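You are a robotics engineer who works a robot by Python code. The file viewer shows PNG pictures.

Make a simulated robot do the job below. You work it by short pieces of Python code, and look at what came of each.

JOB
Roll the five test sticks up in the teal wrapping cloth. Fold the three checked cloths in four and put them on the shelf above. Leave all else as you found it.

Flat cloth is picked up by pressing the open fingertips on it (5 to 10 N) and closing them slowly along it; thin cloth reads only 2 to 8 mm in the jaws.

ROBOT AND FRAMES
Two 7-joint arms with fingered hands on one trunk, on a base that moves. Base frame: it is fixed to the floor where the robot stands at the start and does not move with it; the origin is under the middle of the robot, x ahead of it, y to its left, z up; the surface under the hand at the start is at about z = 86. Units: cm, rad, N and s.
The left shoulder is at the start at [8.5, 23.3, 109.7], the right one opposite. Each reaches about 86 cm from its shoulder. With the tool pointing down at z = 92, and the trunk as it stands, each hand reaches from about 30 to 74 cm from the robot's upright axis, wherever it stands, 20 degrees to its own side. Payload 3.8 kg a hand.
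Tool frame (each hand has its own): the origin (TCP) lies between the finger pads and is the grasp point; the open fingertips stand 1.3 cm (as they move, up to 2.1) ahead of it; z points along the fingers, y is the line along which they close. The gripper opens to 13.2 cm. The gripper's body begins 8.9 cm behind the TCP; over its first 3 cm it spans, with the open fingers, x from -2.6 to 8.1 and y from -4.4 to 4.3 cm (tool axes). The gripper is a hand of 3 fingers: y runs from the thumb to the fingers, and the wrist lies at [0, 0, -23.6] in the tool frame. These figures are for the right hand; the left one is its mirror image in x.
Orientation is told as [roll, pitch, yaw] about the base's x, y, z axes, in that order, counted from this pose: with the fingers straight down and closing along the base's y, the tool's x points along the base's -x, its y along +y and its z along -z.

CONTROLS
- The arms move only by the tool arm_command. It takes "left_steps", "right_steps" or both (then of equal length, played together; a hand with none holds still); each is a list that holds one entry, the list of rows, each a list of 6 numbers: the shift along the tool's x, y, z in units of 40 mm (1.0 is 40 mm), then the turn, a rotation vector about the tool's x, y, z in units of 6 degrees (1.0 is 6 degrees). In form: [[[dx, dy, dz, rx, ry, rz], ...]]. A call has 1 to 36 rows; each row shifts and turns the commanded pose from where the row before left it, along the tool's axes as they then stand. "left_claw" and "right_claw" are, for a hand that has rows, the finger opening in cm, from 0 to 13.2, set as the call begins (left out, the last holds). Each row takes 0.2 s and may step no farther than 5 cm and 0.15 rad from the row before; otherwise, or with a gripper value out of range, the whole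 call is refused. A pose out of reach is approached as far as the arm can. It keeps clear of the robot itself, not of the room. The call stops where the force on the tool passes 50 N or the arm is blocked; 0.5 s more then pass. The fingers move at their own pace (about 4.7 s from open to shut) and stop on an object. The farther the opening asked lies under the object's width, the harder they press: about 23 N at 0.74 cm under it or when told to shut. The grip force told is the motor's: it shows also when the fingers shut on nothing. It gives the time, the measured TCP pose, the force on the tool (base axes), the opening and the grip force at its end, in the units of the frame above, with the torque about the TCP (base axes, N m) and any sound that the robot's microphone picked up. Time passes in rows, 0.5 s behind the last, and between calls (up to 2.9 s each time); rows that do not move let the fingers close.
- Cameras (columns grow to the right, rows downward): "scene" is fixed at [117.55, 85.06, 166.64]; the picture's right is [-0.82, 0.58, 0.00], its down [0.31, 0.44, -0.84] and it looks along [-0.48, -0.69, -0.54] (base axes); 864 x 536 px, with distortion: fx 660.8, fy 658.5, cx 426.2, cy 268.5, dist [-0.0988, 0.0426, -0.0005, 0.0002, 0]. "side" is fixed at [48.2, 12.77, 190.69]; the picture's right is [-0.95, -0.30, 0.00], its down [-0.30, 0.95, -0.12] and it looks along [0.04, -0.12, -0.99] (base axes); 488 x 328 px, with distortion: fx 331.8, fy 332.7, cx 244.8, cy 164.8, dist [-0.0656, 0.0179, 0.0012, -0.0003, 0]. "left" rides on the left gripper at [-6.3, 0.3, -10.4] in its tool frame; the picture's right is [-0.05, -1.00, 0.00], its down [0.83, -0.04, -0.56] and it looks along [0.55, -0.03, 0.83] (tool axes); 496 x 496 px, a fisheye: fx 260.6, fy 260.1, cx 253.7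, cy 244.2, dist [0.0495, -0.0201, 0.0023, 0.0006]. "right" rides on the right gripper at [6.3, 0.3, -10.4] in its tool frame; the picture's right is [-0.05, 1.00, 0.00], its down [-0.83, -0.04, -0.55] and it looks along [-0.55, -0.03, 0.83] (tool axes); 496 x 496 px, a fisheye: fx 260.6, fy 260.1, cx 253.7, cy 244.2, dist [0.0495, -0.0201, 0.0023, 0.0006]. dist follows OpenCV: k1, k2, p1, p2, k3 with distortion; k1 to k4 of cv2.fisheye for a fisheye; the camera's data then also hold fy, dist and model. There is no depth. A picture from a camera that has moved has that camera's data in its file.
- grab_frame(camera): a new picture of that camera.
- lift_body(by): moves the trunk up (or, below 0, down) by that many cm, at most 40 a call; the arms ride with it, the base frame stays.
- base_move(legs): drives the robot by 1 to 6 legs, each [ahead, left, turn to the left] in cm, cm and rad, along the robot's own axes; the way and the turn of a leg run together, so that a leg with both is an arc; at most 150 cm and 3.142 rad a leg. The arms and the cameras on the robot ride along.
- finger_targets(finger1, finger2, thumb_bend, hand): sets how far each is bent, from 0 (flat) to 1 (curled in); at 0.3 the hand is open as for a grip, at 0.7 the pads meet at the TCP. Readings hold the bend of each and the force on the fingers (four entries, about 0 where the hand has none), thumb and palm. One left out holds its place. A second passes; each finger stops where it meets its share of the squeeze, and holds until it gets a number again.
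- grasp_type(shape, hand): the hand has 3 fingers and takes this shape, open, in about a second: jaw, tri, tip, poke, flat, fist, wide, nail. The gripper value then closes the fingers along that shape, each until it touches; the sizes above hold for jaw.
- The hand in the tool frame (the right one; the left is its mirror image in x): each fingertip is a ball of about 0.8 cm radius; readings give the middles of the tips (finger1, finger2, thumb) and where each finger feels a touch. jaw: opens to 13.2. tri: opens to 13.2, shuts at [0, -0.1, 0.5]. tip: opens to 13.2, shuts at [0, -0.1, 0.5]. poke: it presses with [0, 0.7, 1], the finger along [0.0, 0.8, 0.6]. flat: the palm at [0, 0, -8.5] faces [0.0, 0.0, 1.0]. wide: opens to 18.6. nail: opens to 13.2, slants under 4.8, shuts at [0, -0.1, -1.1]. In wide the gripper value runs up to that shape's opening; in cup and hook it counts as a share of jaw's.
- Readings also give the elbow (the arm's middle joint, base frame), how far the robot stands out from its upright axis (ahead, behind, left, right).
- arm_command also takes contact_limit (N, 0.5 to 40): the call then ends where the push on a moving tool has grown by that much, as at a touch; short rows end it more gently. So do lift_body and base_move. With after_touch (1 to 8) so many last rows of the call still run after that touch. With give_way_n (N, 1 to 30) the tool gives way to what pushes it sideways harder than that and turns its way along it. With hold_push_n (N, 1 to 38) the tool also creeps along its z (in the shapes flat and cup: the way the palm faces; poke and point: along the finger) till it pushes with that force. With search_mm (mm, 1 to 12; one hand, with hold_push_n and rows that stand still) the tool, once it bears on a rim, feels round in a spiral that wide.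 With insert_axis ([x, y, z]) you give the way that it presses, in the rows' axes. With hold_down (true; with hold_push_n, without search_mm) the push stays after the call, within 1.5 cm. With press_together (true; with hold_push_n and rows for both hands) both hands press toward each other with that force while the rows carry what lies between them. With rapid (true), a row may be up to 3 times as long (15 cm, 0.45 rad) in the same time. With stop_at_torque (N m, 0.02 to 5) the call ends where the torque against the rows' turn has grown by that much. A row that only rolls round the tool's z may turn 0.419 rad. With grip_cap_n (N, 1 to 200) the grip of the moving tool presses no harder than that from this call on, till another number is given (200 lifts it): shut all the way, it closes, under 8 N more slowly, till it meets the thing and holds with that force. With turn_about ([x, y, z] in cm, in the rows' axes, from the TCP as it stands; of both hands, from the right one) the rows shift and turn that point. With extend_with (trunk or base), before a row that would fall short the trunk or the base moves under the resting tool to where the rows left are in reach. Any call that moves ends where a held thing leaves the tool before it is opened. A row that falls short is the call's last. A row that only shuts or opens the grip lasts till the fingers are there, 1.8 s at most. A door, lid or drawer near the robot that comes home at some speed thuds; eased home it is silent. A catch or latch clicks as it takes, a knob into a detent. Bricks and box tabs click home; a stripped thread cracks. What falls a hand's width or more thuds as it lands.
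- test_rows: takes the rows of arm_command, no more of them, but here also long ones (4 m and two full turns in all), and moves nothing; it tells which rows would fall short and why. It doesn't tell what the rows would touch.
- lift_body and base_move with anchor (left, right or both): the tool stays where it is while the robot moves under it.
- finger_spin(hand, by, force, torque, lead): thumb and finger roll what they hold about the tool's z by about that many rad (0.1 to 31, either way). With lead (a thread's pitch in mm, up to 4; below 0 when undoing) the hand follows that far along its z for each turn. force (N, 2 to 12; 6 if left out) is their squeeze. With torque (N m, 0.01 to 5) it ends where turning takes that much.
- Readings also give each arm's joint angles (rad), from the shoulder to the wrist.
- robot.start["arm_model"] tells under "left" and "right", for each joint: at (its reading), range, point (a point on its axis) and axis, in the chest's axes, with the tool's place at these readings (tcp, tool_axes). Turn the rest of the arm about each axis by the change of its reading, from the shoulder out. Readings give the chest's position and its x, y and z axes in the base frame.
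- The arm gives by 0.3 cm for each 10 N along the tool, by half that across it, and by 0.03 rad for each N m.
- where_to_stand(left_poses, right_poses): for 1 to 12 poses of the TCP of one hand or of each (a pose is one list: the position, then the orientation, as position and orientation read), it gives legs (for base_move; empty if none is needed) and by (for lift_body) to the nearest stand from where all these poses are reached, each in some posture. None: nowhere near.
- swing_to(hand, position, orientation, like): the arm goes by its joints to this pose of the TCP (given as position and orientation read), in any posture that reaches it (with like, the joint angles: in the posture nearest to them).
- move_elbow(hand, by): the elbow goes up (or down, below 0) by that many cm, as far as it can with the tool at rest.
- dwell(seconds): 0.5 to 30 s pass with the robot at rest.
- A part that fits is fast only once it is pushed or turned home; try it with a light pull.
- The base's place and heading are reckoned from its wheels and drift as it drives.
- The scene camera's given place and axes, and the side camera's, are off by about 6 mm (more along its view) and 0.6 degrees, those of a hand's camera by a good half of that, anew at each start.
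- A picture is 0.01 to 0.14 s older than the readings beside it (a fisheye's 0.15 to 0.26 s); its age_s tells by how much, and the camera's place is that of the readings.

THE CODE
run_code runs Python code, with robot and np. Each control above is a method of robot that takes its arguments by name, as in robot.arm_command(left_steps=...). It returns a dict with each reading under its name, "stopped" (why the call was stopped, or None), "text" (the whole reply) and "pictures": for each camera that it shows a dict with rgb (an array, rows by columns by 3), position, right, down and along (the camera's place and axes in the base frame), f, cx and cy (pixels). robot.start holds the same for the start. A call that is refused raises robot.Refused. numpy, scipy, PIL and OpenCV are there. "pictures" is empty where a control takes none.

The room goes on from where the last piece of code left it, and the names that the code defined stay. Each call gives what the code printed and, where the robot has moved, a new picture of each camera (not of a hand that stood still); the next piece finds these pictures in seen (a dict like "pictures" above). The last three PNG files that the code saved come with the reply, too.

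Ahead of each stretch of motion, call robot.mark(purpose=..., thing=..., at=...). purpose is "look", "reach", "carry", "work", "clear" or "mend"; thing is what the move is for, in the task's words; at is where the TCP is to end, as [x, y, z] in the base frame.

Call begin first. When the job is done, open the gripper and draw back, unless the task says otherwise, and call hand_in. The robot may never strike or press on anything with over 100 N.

Request:
begin()

```text
The code runs in /workdir/runs/start0.
time: 0.0
left_position: [47.29, 18.12, 104.42]
left_orientation: [0.0, 0.002, 0.0]
left_force: [0.0, 0.0, 0.0]
left_ft_torque: [0.0, 0.0, 0.0]
left_grip_width: 13.19
left_grip_force: 0.1
left_shape: jaw
left_bend: [0.3, 0.3, 0.3]
left_finger forces: [0.1, 0.0, 0.0, 0.1, 0.0, 0.0]
left_fingertips: [[-1.2, 7.4, 0.58], [1.15, 7.45, 0.47], [0.04, -7.49, 0.49]]
left_joint angles: [2.368, 1.265, -1.44, 1.796, -1.117, 1.698, -0.504]
left_elbow: [30.79, 42.5, 122.99]
right_position: [56.31, -9.77, 94.64]
right_orientation: [0.007, 0.004, 0.0]
right_force: [0.0, 0.0, 0.0]
right_ft_torque: [0.0, 0.0, 0.0]
right_grip_width: 13.19
right_grip_force: 0.0
right_shape: jaw
right_bend: [0.3, 0.3, 0.3]
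right_finger forces: [0.0, 0.0, 0.0, 0.0, 0.0, 0.0]
right_fingertips: [[1.18, 7.42, 0.54], [-1.17, 7.41, 0.55], [-0.03, -7.45, 0.41]]
right_joint angles: [2.707, -0.305, 2.379, 1.431, 1.208, 1.463, 1.14]
right_elbow: [28.29, -0.01, 120.7]
trunk travel left (down, up): [-38.2, 9.9]
robot x, y, heading: [-0.11, -0.17, -0.006]
stands out: [61.0, 28.0, 49.0, 31.0]
chest position: [3.92, -0.01, 108.17]
chest axes: [[0.8989, 0.0, -0.4382], [0.0, 1.0, 0.0], [0.4382, 0.0, 0.8989]]
at 0 s; pictures: scene, right, left, side
```

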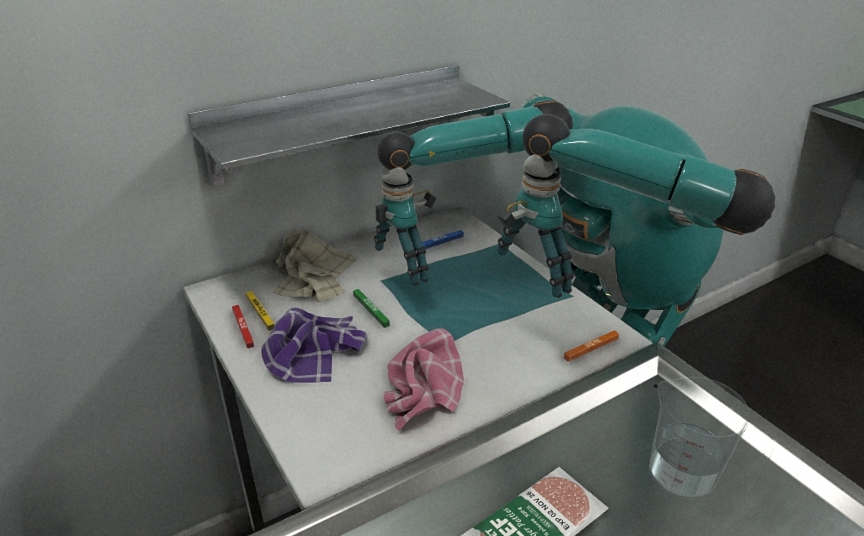

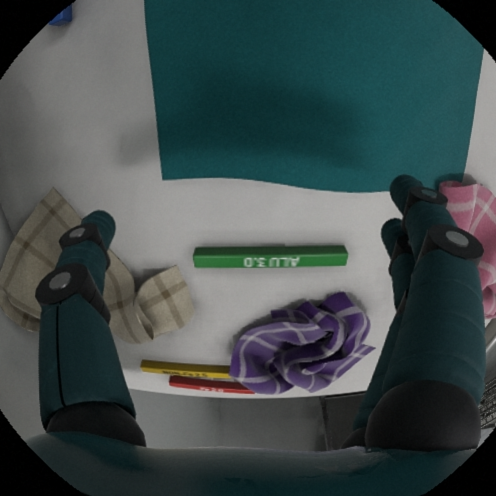

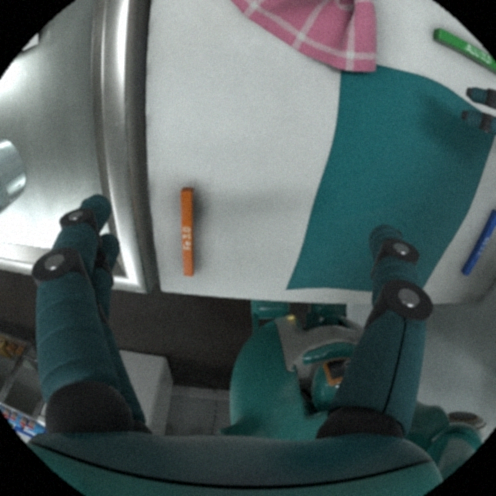

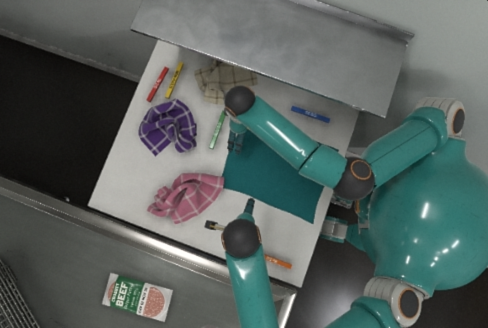

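```python
import numpy as np, cv2, time, os
from PIL import Image
S=robot.start
print(S.keys())
for k,p in S['pictures'].items():
    print(k,{a:(b if a!='rgb' else b.shape) for a,b in p.items()})
print(S['arm_model'])
print(os.listdir('.'))
def save(img,name,s=1):
    im=Image.fromarray(np.ascontiguousarray(img))
    if s!=1: im=im.resize((int(im.width*s),int(im.height*s)),Image.LANCZOS)
    im.save(name)
save(S['pictures']['scene']['rgb'][40:520,150:720],'a.png',2.4)
save(S['pictures']['side']['rgb'],'b.png',3)
```

```text
dict_keys(['stopped', 'text', 'time', 'left_position', 'left_orientation', 'left_force', 'left_ft_torque', 'left_grip_width', 'left_grip_force', 'left_shape', 'left_bend', 'left_finger forces', 'left_fingertips', 'left_joint angles', 'left_elbow', 'right_position', 'right_orientation', 'right_force', 'right_ft_torque', 'right_grip_width', 'right_grip_force', 'right_shape', 'right_bend', 'right_finger forces', 'right_fingertips', 'right_joint angles', 'right_elbow', 'trunk travel left (down, up)', 'robot x, y, heading', 'stands out', 'chest position', 'chest axes', 'pictures', 'arm_model'])
scene {'position': array([117.55,  85.06, 166.64]), 'right': array([-0.818 ,  0.5752,  0.    ]), 'down': array([ 0.3127,  0.4448, -0.8393]), 'along': array([-0.4827, -0.6865, -0.5437]), 'f': 660.8, 'cx': 426.2, 'cy': 268.5, 'fy': 658.5, 'dist': array([-0.0988,  0.0426, -0.0005,  0.0002,  0.    ]), 'model': 'radial', 'age_s': 0.061, 'rgb': (536, 864, 3)}
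right {'position': array([ 50.01,  -9.64, 104.96]), 'right': array([0.0536, 0.9985, 0.0075]), 'down': array([ 0.8325, -0.0488,  0.5519]), 'along': array([ 0.5514, -0.0234, -0.8339]), 'f': 260.6, 'cx': 253.7, 'cy': 244.2, 'fy': 260.1, 'dist': array([ 0.0495, -0.0201,  0.0023,  0.0006]), 'model': 'fisheye', 'age_s': 0.225, 'rgb': (496, 496, 3)}
left {'position': array([ 53.57,  18.49, 114.78]), 'right': array([ 5.100e-02, -9.987e-01, -1.000e-04]), 'down': array([-0.83  , -0.0424,  0.5562]), 'along': array([-0.5555, -0.0283, -0.8311]), 'f': 260.6, 'cx': 253.7, 'cy': 244.2, 'fy': 260.1, 'dist': array([ 0.0495, -0.0201,  0.0023,  0.0006]), 'model': 'fisheye', 'age_s': 0.213, 'rgb': (496, 496, 3)}
side {'position': array([ 48.2 ,  12.77, 190.69]), 'right': array([-0.954 , -0.2998,  0.    ]), 'down': array([-0.2975,  0.9467, -0.1233]), 'along': array([ 0.037 , -0.1177, -0.9924]), 'f': 331.8, 'cx': 244.8, 'cy': 164.8, 'fy': 332.7, 'dist': array([-0.0656,  0.0179,  0.0012, -0.0003,  0.    ]), 'model': 'radial', 'age_s': 0.062, 'rgb': (328, 488, 3)}
{'left': {'at': [2.36789, 1.26536, -1.44059, 1.79647, -1.11719, 1.69768, -0.50457], 'range': [[-1.15192, 2.96706], [-0.40143, 2.56563], [-2.56563, 2.56563], [0.03491, 2.51327], [-2.86234, 2.86234], [-2.00713, 2.00713], [-3.00197, 3.00197]], 'point': [[2.0, 17.39, 0.0], [3.43, 23.26, 3.34], [7.27, 29.69, 9.45], [17.66, 42.52, 25.13], [22.7, 35.68, 30.35], [30.3, 18.11, 36.9], [32.7, 18.1, 31.95]], 'axis': [[0.0, -0.9553, -0.2955], [-0.7154, -0.2065, 0.6676], [-0.3977, -0.6652, -0.6319], [0.7839, 0.1116, -0.6108], [-0.3758, 0.8684, -0.3236], [0.7878, 0.4832, 0.3819], [-0.4365, 0.0006, 0.8997]], 'slides': [False, False, False, False, False, False, False], 'tcp': [40.62, 18.09, 15.63], 'tool_axes': [[-0.8997, 0.0002, -0.4365], [0.0004, 1.0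, -0.0005], [0.4365, -0.0006, -0.8997]]}, 'right': {'at': [2.70701, -0.30613, 2.37853, 1.431, 1.20829, 1.46206, 1.13953], 'range': [[-1.15192, 2.96706], [-0.40143, 2.56563], [-2.56563, 2.56563], [0.03491, 2.51327], [-2.86234, 2.86234], [-2.00713, 2.00713], [-3.00197, 3.00197]], 'point': [[2.0, -17.39, 0.0], [2.86, -23.14, 3.72], [6.21, -15.75, 8.98], [16.45, -0.05, 21.89], [25.33, -1.55, 26.18], [42.76, -9.96, 32.08], [45.15, -9.92, 27.13]], 'axis': [[0.0, -0.9553, 0.2955], [0.907, -0.1244, -0.4023], [0.3461, 0.7645, 0.5438], [0.4535, 0.3711, -0.8103], [0.8616, -0.4154, 0.2919], [0.3742, 0.9082, 0.1877], [0.4344, 0.0071, -0.9007]], 'slides': [False, False, False, False, False, False, False], 'tcp': [53.03, -9.79, 10.8], 'tool_axes': [[-0.9007, 0.0006, -0.4345], [-0.0025, 1.0, 0.0067], [0.4344, 0.0071, -0.9007]]}}
['now.json', '.link', '.new', '.mark', '.shown', 'printed.txt', 'pics']
at 0 s; pictures: a.png, b.png
```

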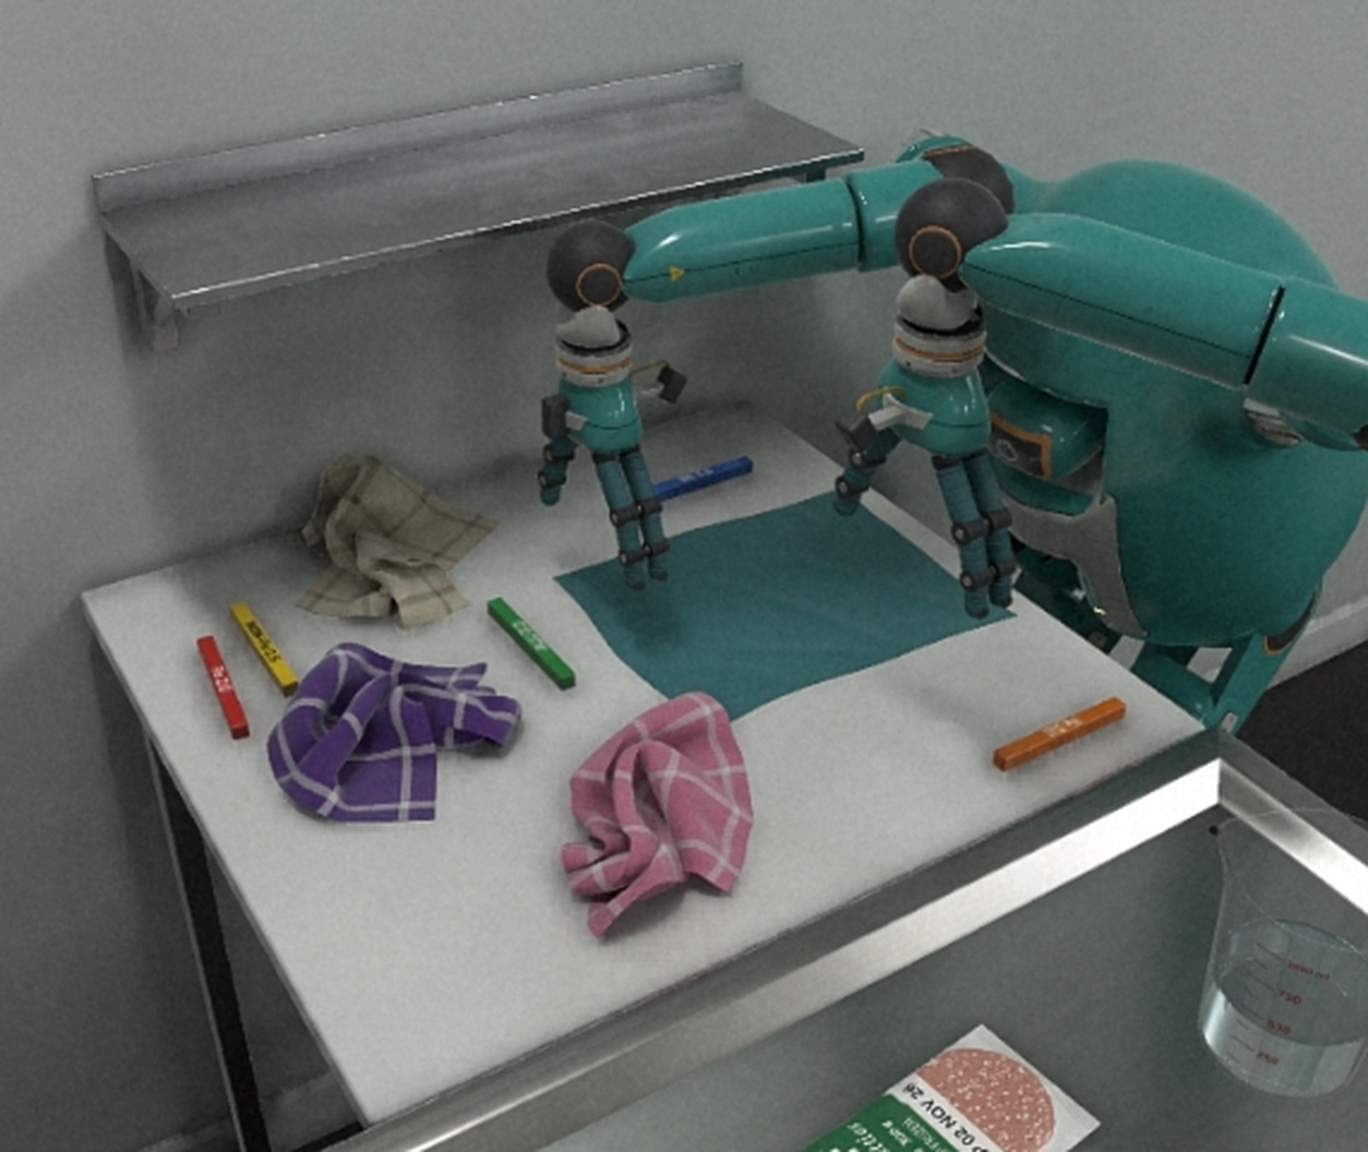

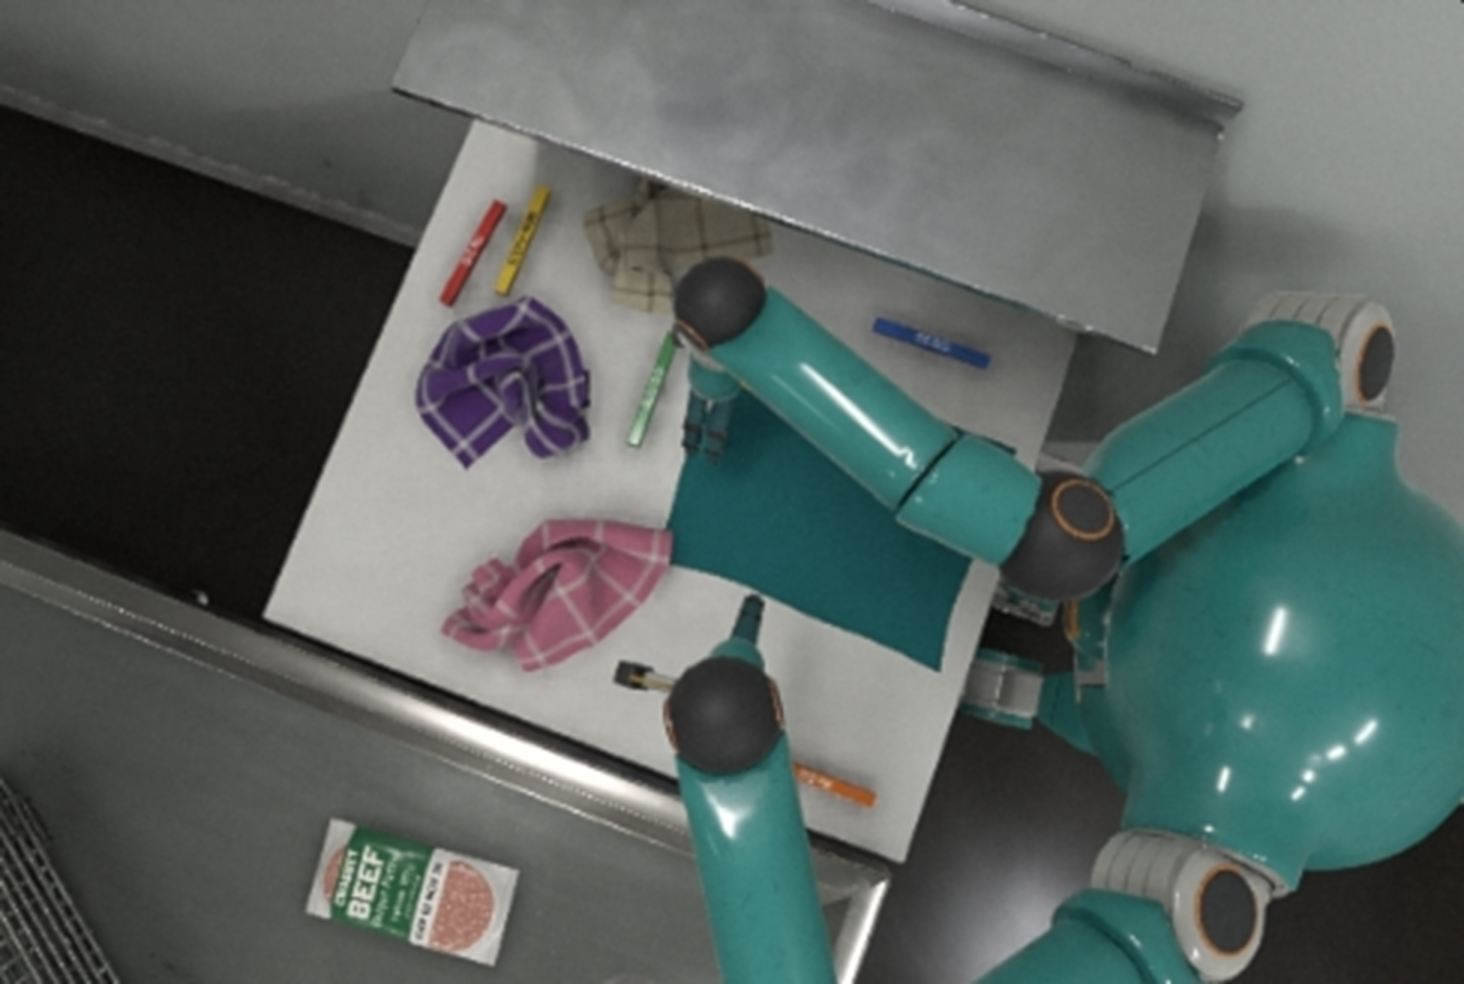

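```python
from scipy.spatial.transform import Rotation as Rot
from scipy.optimize import least_squares
def Kmat(p): return np.array([[p['f'],0,p['cx']],[0,p['fy'],p['cy']],[0,0,1.]])
def camR(p):
    M=np.array([p['right'],p['down'],p['along']],float)
    u,s,vt=np.linalg.svd(M); return u@vt
def ray(p,uv):
    uv=np.array(uv,float).reshape(-1,1,2)
    if p['model']=='fisheye': n=cv2.fisheye.undistortPoints(uv,Kmat(p),np.array(p['dist'],float)).reshape(-1,2)
    else: n=cv2.undistortPoints(uv,Kmat(p),np.array(p['dist'],float)).reshape(-1,2)
    d=np.c_[n,np.ones(len(n))]@camR(p)
    return d/np.linalg.norm(d,axis=1,keepdims=True)
def onz(p,uv,z):
    d=ray(p,uv); o=np.array(p['position'],float)
    t=(z-o[2])/d[:,2]; r=o+t[:,None]*d
    return r[0] if len(r)==1 else r
def proj(p,X):
    X=np.array(X,float).reshape(-1,3); c=(X-p['position'])@camR(p).T
    k=p['dist']
    if p['model']=='fisheye':
        r=np.hypot(c[:,0],c[:,1])+1e-9; th=np.arctan2(r,c[:,2])
        td=th*(1+k[0]*th**2+k[1]*th**4+k[2]*th**6+k[3]*th**8)
        x=c[:,0]/r*td; y=c[:,1]/r*td
        bad=th>1.4
    else:
        a=c[:,0]/c[:,2]; b=c[:,1]/c[:,2]; r2=a*a+b*b; f=1+k[0]*r2+k[1]*r2**2+k[4]*r2**3
        x=a*f+2*k[2]*a*b+k[3]*(r2+2*a*a); y=b*f+k[2]*(r2+2*b*b)+2*k[3]*a*b
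        bad=c[:,2]<=0
    uv=np.c_[x*p['f']+p['cx'],y*p['fy']+p['cy']]; uv[bad]=-1000
    return uv
def tri(*obs):
    A=np.zeros((3,3)); b=np.zeros(3); L=[]
    for p,uv in obs:
        d=ray(p,uv)[0]; M=np.eye(3)-np.outer(d,d); A+=M; b+=M@p['position']; L.append((M,p['position']))
    X=np.linalg.solve(A,b)
    return X.round(2),[round(float(np.linalg.norm(M@(X-o))),2) for M,o in L]
def ortho(p,z=86,xr=(20,100),yr=(-50,45),s=12,grid=5,gain=1.0):
    # up = +x, left = +y
    xs=xr[1]-(np.arange(int((xr[1]-xr[0])*s))+.5)/s; ys=yr[1]-(np.arange(int((yr[1]-yr[0])*s))+.5)/s
    X,Y=np.meshgrid(xs,ys,indexing='ij'); uv=proj(p,np.c_[X.ravel(),Y.ravel(),np.full(X.size,z)]).astype(np.float32)
    im=cv2.remap(p['rgb'],uv[:,0].reshape(X.shape),uv[:,1].reshape(X.shape),cv2.INTER_CUBIC)
    im=np.clip(im.astype(float)*gain,0,255).astype(np.uint8)
    if grid:
        ov=im.copy()
        for x in range(int(np.ceil(xr[0]/grid)*grid),int(xr[1])+1,grid):
            r=int((xr[1]-x)*s); cv2.line(ov,(0,r),(im.shape[1],r),(255,255,0),1)
        for y in range(int(np.ceil(yr[0]/grid)*grid),int(yr[1])+1,grid):
            c=int((yr[1]-y)*s); cv2.line(ov,(c,0),(c,im.shape[0]),(255,255,0),1)
        im=cv2.addWeighted(ov,.25,im,.75,0)
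        for x in range(int(np.ceil(xr[0]/grid)*grid),int(xr[1])+1,grid):
            cv2.putText(im,str(x),(2,int((xr[1]-x)*s)+4),0,.4,(255,255,0),1,cv2.LINE_AA)
        for y in range(int(np.ceil(yr[0]/grid)*grid),int(yr[1])+1,grid):
            cv2.putText(im,str(y),(int((yr[1]-y)*s)-8,11),0,.4,(255,255,0),1,cv2.LINE_AA)
    return im
P0=S['pictures']
save(ortho(P0['scene']),'a.png'); save(ortho(P0['side']),'b.png'); save(ortho(P0['right']),'c.png')
sc=lambda u,v:(150+u/2.4-.29,40+v/2.4-.29); sd=lambda u,v:(u/3-.33,v/3-.33)
print('teal near-left',tri((P0['scene'],sc(1015,615)),(P0['side'],sd(940,671)),(P0['left'],(287,289))))
print('shelf far front',tri((P0['scene'],sc(173,298)),(P0['side'],sd(393,89))))
print('shelf near front',tri((P0['scene'],sc(863,151)),(P0['side'],sd(1155,350))))
print('shelf near back top',tri((P0['scene'],sc(741,63)),(P0['side'],sd(1241,102))))
print('shelf near back',tri((P0['scene'],sc(744,94)),(P0['side'],sd(1221,135))))
print('teal far-right',tri((P0['scene'],sc(554,578)),(P0['right'],(162,180))))
```

```text
teal near-left (array([27.08, 11.45, 86.85]), [1.02, 0.63, 0.74])
shelf far front (array([ 86.11, -18.17, 120.77]), [1.16, 1.16])
shelf near front (array([ 25.1 , -15.19, 120.85]), [0.44, 0.44])
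shelf near back top (array([ 24.41, -33.96, 124.15]), [0.36, 0.36])
shelf near back (array([ 24.45, -32.95, 121.35]), [0.59, 0.59])
teal far-right (array([ 56.66, -17.7 ,  85.9 ]), [0.75, 0.75])
at 0 s; pictures: a.png, b.png, c.png
```

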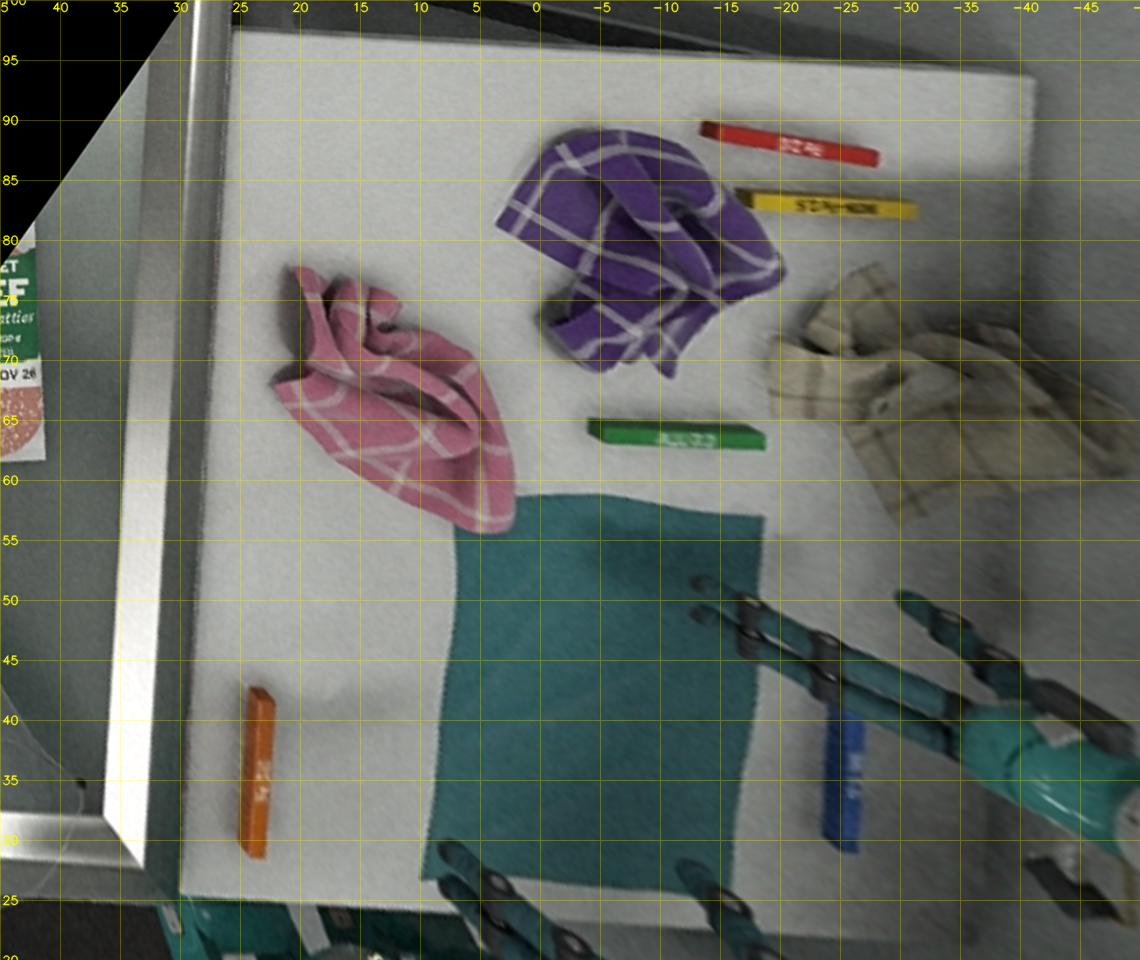

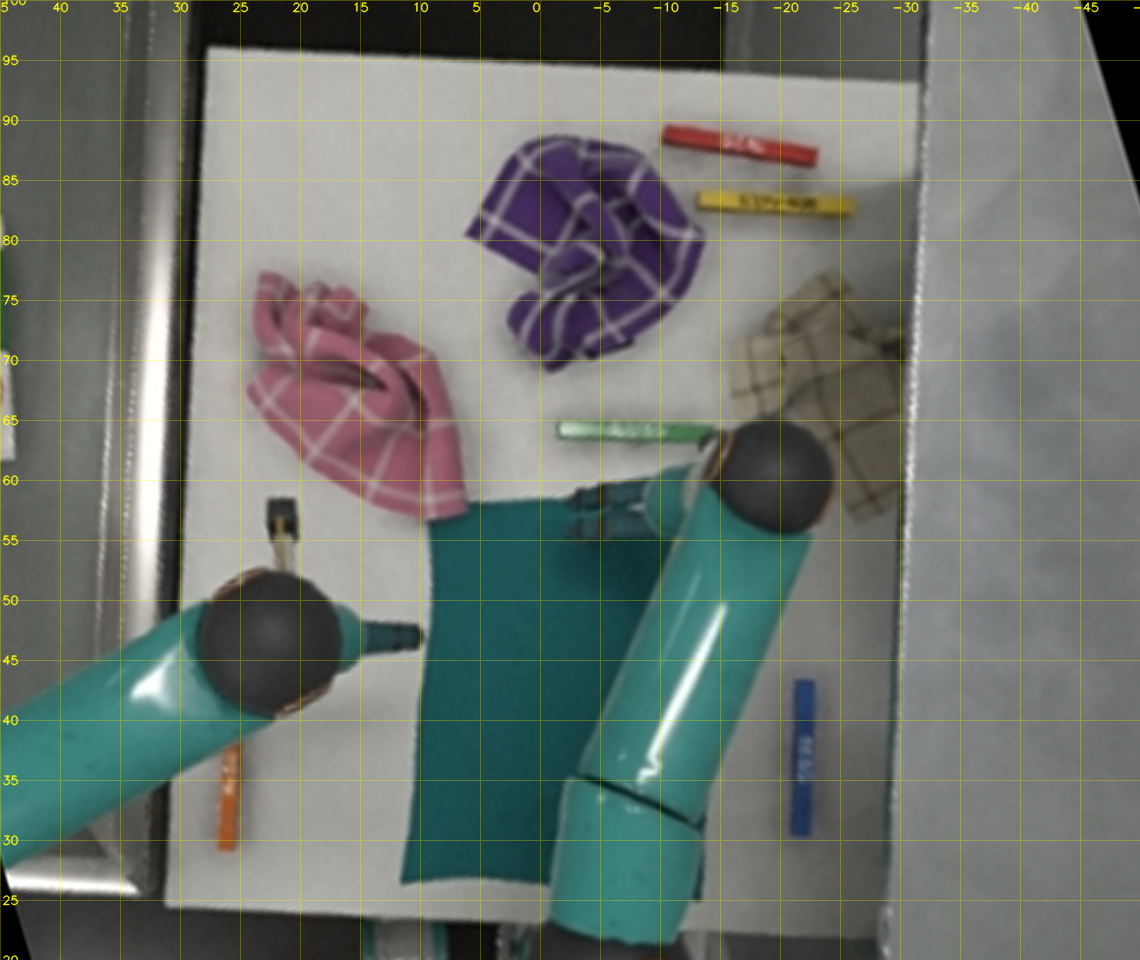

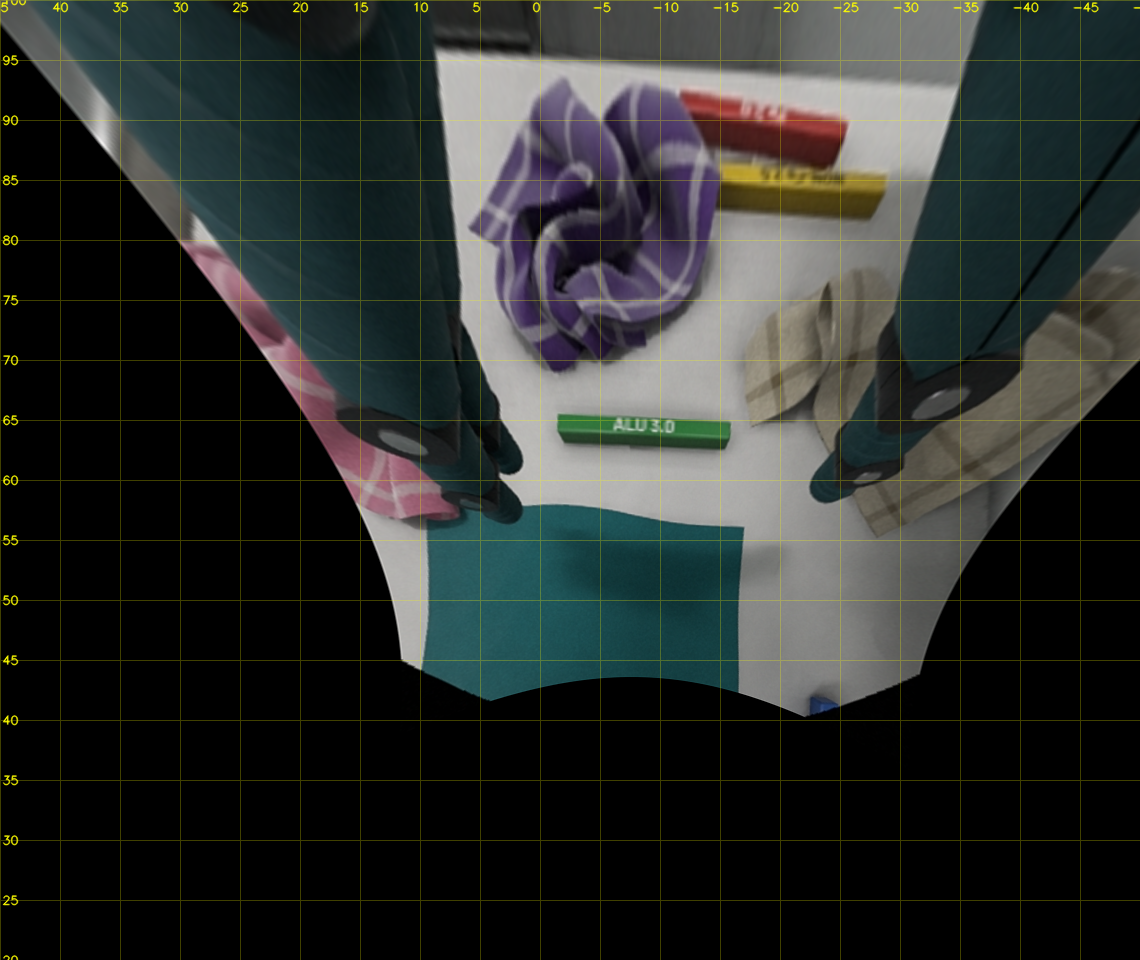

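```python
def gam(im,g=0.6): return (255*(im/255.)**g).astype(np.uint8)
save(gam(P0['left']['rgb']),'a.png',2.6); save(gam(P0['right']['rgb'],.75),'b.png',2.6)
save(gam(P0['scene']['rgb'][80:400,480:800],.55),'c.png',3.5)
print(S['text'])
print([m for m in dir(robot) if not m.startswith('_')])
r=robot.test_rows(right_steps=[[[-7,-2,0,0,0,0]]]); print(r)
```

```text
time: 0.0
left_position: [47.29, 18.12, 104.42]
left_orientation: [0.0, 0.002, 0.0]
left_force: [0.0, 0.0, 0.0]
left_ft_torque: [0.0, 0.0, 0.0]
left_grip_width: 13.19
left_grip_force: 0.1
left_shape: jaw
left_bend: [0.3, 0.3, 0.3]
left_finger forces: [0.1, 0.0, 0.0, 0.1, 0.0, 0.0]
left_fingertips: [[-1.2, 7.4, 0.58], [1.15, 7.45, 0.47], [0.04, -7.49, 0.49]]
left_joint angles: [2.368, 1.265, -1.44, 1.796, -1.117, 1.698, -0.504]
left_elbow: [30.79, 42.5, 122.99]
right_position: [56.31, -9.77, 94.64]
right_orientation: [0.007, 0.004, 0.0]
right_force: [0.0, 0.0, 0.0]
right_ft_torque: [0.0, 0.0, 0.0]
right_grip_width: 13.19
right_grip_force: 0.0
right_shape: jaw
right_bend: [0.3, 0.3, 0.3]
right_finger forces: [0.0, 0.0, 0.0, 0.0, 0.0, 0.0]
right_fingertips: [[1.18, 7.42, 0.54], [-1.17, 7.41, 0.55], [-0.03, -7.45, 0.41]]
right_joint angles: [2.707, -0.305, 2.379, 1.431, 1.208, 1.463, 1.14]
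right_elbow: [28.29, -0.01, 120.7]
trunk travel left (down, up): [-38.2, 9.9]
robot x, y, heading: [-0.11, -0.17, -0.006]
stands out: [61.0, 28.0, 49.0, 31.0]
chest position: [3.92, -0.01, 108.17]
chest axes: [[0.8989, 0.0, -0.4382], [0.0, 1.0, 0.0], [0.4382, 0.0, 0.8989]]
['Refused', 'start']
{'stopped': None, 'text': 'right hand would fall short: row 1 (row 1: the arm is stretched; short by 15.5 cm and 0.0 rad; no clear posture reaches the last pose from here; it does with the base 20.0 cm ahead and 0.0 to the left; with extend_with the robot looks for a place from which the rows are in reach)\nright fingertips at the last pose, as now bent (base frame): [[83.1, -10.4, 94.0], [85.5, -10.4, 94.0], [84.3, -25.3, 94.0]]', 'right hand would fall short': 'row 1 (row 1: the arm is stretched; short by 15.5 cm and 0.0 rad; no clear posture reaches the last pose from here; it does with the base 20.0 cm ahead and 0.0 to the left; with extend_with the robot looks for a place from which the rows are in reach)', 'right fingertips at the last pose, as now bent (base frame)': [[83.1, -10.4, 94.0], [85.5, -10.4, 94.0], [84.3, -25.3, 94.0]], 'pictures': {}}
at 0 s; pictures: scene, side, a.png, b.png, c.png
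```

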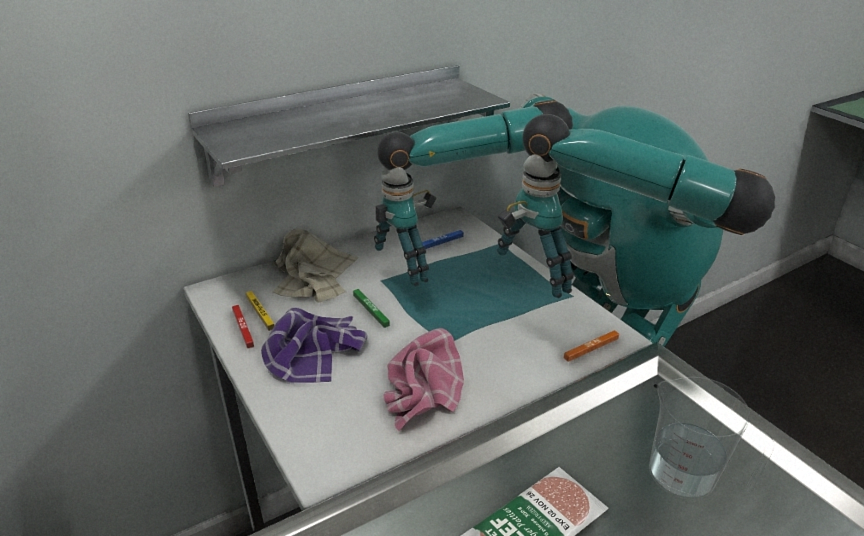

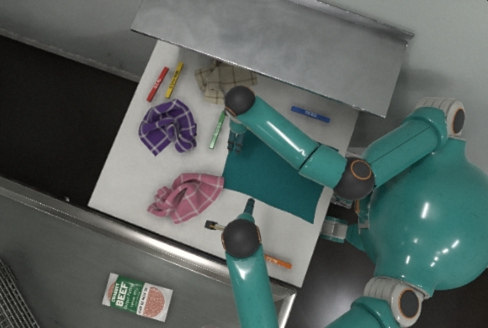

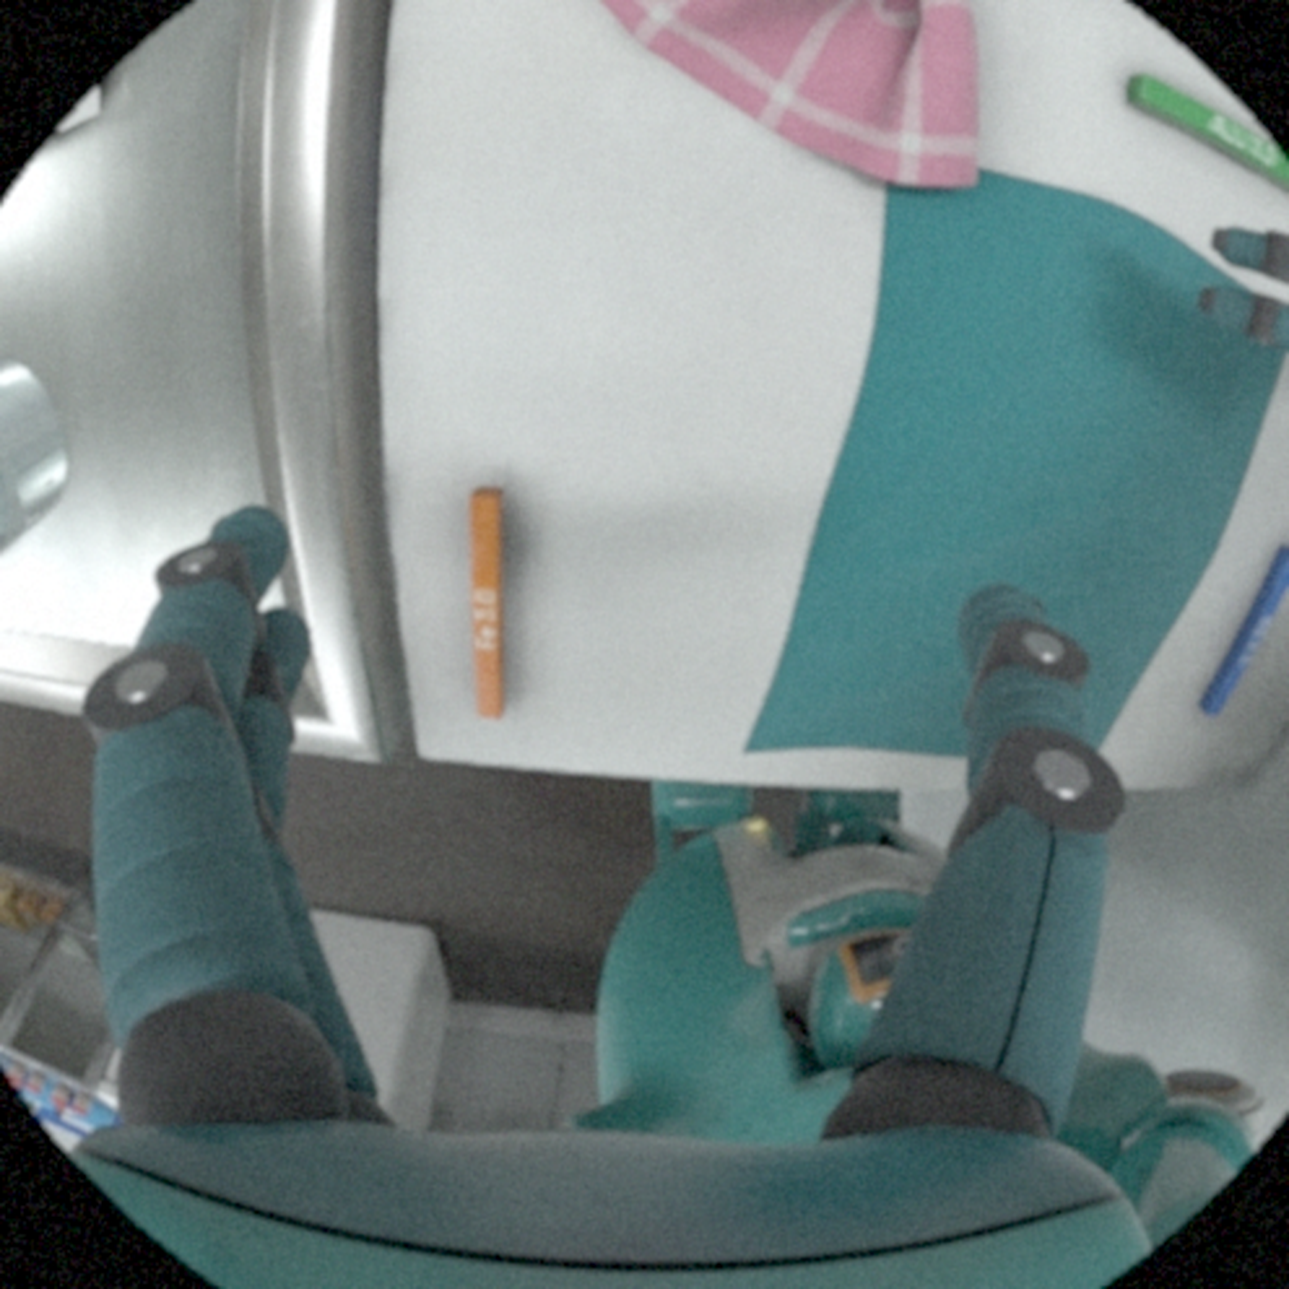

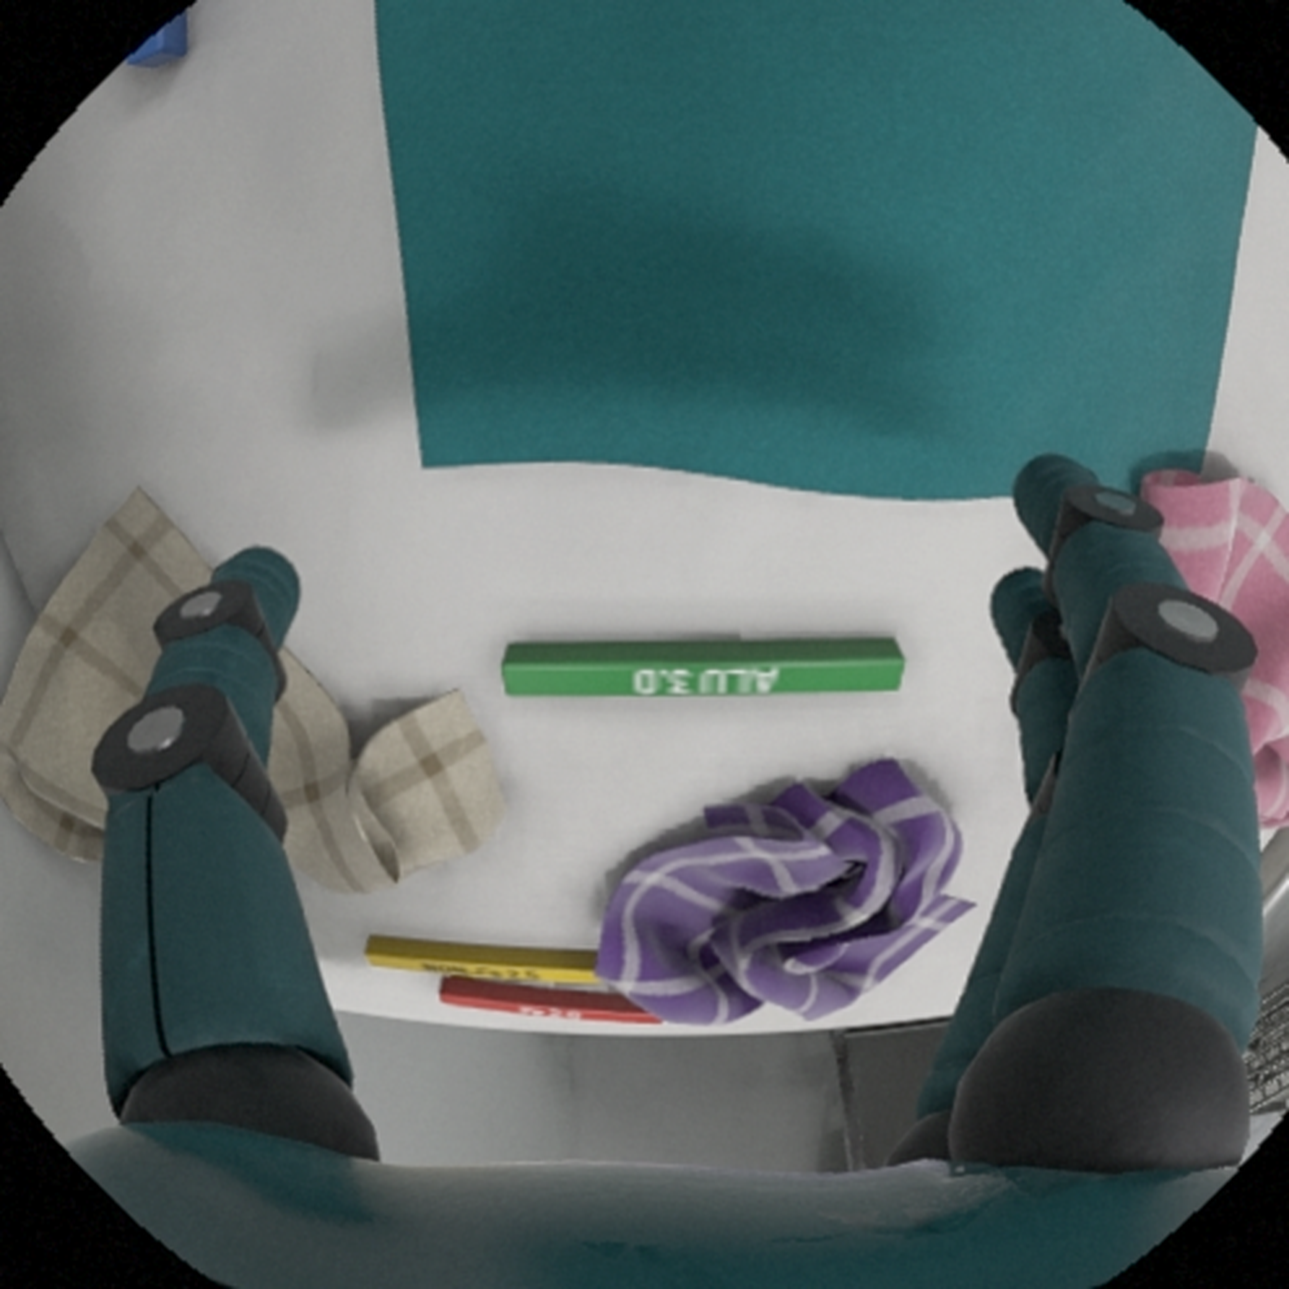

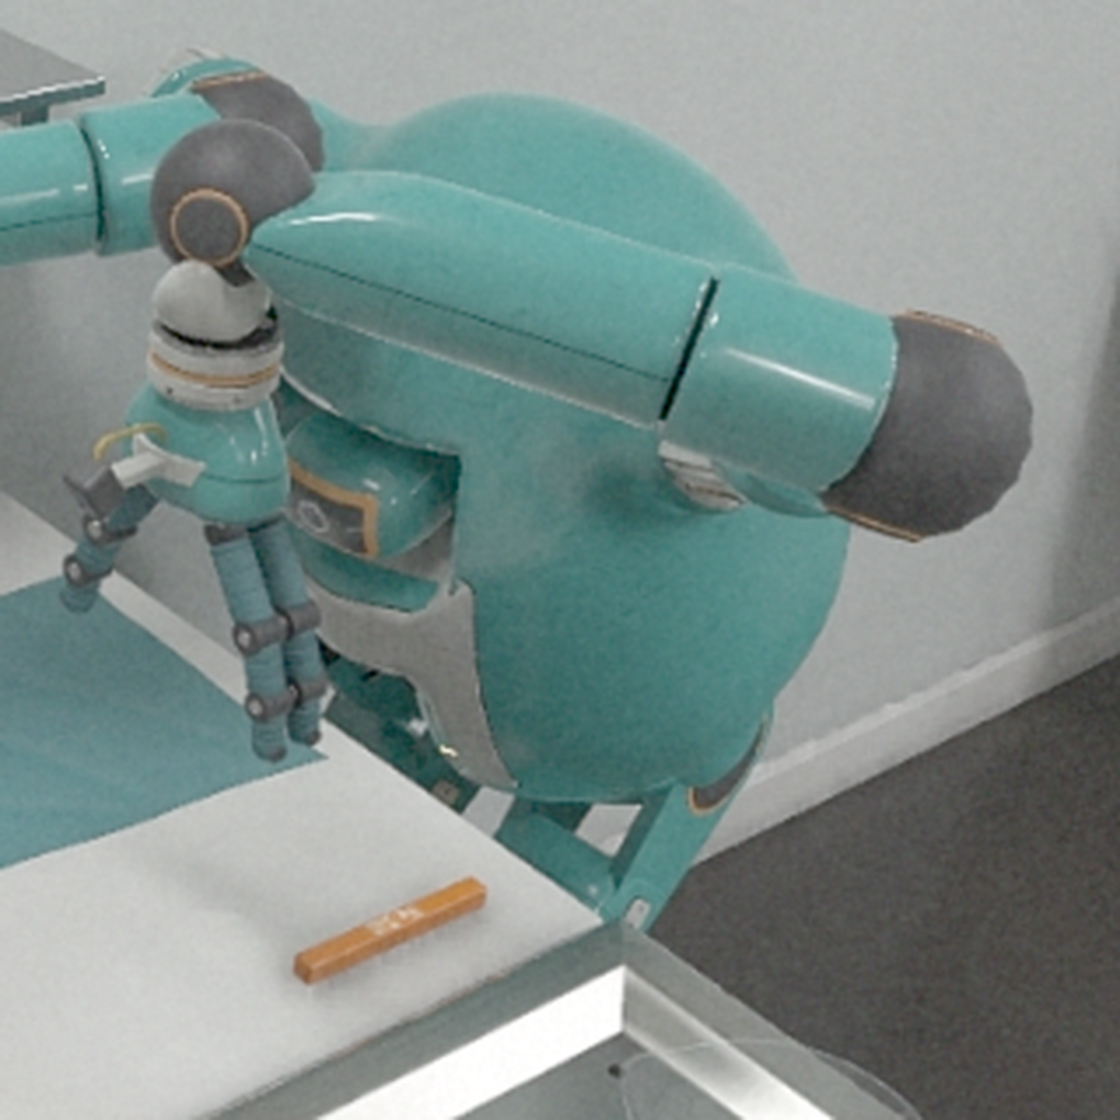

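```python
AM=S['arm_model']
def chest(st): return np.array(st['chest position'],float),np.array(st['chest axes'],float).T
def fk(h,q,st=None,ch=None):
    m=AM[h]; R=np.eye(3); t=np.zeros(3); pts=[]; axs=[]
    for i in range(7):
        p=np.array(m['point'][i]); a=np.array(m['axis'][i]); a=a/np.linalg.norm(a)
        pts.append(R@p+t); axs.append(R@a)
        Ri=Rot.from_rotvec(a*(q[i]-m['at'][i])).as_matrix()
        t=R@(p-Ri@p)+t; R=R@Ri
    tcp=R@np.array(m['tcp'])+t; Rt=R@np.array(m['tool_axes']).T
    c,C=ch if ch is not None else chest(st)
    return C@tcp+c, C@Rt, np.array(pts)@C.T+c, np.array(axs)@C.T
R0=np.diag([-1.,1,-1])
def oriR(o): return Rot.from_euler('xyz',o).as_matrix()@R0
def Rori(R): return Rot.from_matrix(R@R0).as_euler('xyz')
for h in ('left','right'):
    t,R,pts,ax=fk(h,S[h+'_joint angles'],S); print(h,t.round(2),Rori(R).round(3),'\n',pts.round(1))
def crop(p,u,v,r=20,s=12,marks=(),g=0.75):
    u0,v0=int(round(u))-r,int(round(v))-r
    M=np.array([[1/s,0,u0-.5+.5/s],[0,1/s,v0-.5+.5/s]])
    im=cv2.warpAffine(p['rgb'],M,((2*r+1)*s,(2*r+1)*s),flags=cv2.INTER_CUBIC|cv2.WARP_INVERSE_MAP)
    im=gam(im,g).copy()
    st=5 if r<=25 else (10 if r<=60 else 20)
    for k in range(2*r+1):
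        if (u0+k)%st==0:
            x=int((k+.5)*s); cv2.line(im,(x,0),(x,8),(255,255,0),1); cv2.putText(im,str(u0+k),(x-11,19),0,.35,(255,255,0),1,cv2.LINE_AA)
        if (v0+k)%st==0:
            y=int((k+.5)*s); cv2.line(im,(0,y),(8,y),(255,255,0),1); cv2.putText(im,str(v0+k),(9,y+4),0,.35,(255,255,0),1,cv2.LINE_AA)
    for m in marks:
        x,y=int((m[0]-u0+.5)*s),int((m[1]-v0+.5)*s)
        if abs(x)<1e4 and abs(y)<1e4: cv2.drawMarker(im,(x,y),(255,0,0),cv2.MARKER_CROSS,14,1)
    return im
def tile(ims,n=3):
    H=max(i.shape[0] for i in ims); W=max(i.shape[1] for i in ims)
    ims=[np.pad(i,((0,H-i.shape[0]+3),(0,W-i.shape[1]+3),(0,0))) for i in ims]
    while len(ims)%n: ims.append(ims[0]*0)
    return np.vstack([np.hstack(ims[i:i+n]) for i in range(0,len(ims),n)])
def tips(st,h): return np.array(st[h+'_fingertips'])@oriR(st[h+'_orientation']).T+st[h+'_position']
kp={}
for h in ('left','right'):
    t,R,pts,ax=fk(h,S[h+'_joint angles'],S); kp[h+'wrist']=pts[5]; kp[h+'elbow']=pts[3]
    for i,x in enumerate(tips(S,h)): kp[h+'tip%d'%i]=x
for c,nm in (('scene','a.png'),('side','b.png')):
    ims=[]
    for k in ('leftwrist','rightwrist','leftelbow','rightelbow','lefttip0','lefttip2','righttip0','righttip2'):
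        uv=proj(P0[c],kp[k])[0]; print(c,k,uv.round(1))
        ims.append(crop(P0[c],*uv,r=25,s=7,marks=proj(P0[c],list(kp.values()))))
    save(tile(ims,4),nm)
```

```text
left [ 47.29  18.06 104.44] [-0.001  0.002  0.   ] 
 [[  5.7  17.4 107.3]
 [  8.5  23.2 109.7]
 [ 14.6  29.7 113.5]
 [ 30.8  42.5 123. ]
 [ 37.6  35.7 125.5]
 [ 47.3  18.1 128.1]
 [ 47.3  18.1 122.6]]
right [56.3  -9.82 94.64] [ 0.008  0.005 -0.002] 
 [[ 5.700e+00 -1.740e+01  1.073e+02]
 [ 8.100e+00 -2.320e+01  1.103e+02]
 [ 1.340e+01 -1.580e+01  1.135e+02]
 [ 2.830e+01 -1.000e-01  1.207e+02]
 [ 3.820e+01 -1.600e+00  1.206e+02]
 [ 5.640e+01 -1.000e+01  1.183e+02]
 [ 5.640e+01 -1.000e+01  1.128e+02]]
scene leftwrist [549.4 142.7]
scene rightwrist [400.7 155.7]
scene leftelbow [743.1 204.2]
scene rightelbow [550.7 128.1]
scene lefttip0 [561.3 296.5]
scene lefttip2 [507.6 254.9]
scene righttip0 [430.2 280.9]
scene righttip2 [384.6 250.4]
side leftwrist [240.7 235.1]
side rightwrist [240.3  98. ]
side leftelbow [284.2 379.6]
side rightelbow [351.8 176. ]
side lefttip0 [228.8 253.6]
side lefttip2 [250.8 199.3]
side righttip0 [237.8 149.6]
side righttip2 [248.9 101.8]
at 0 s; pictures: a.png, b.png
```

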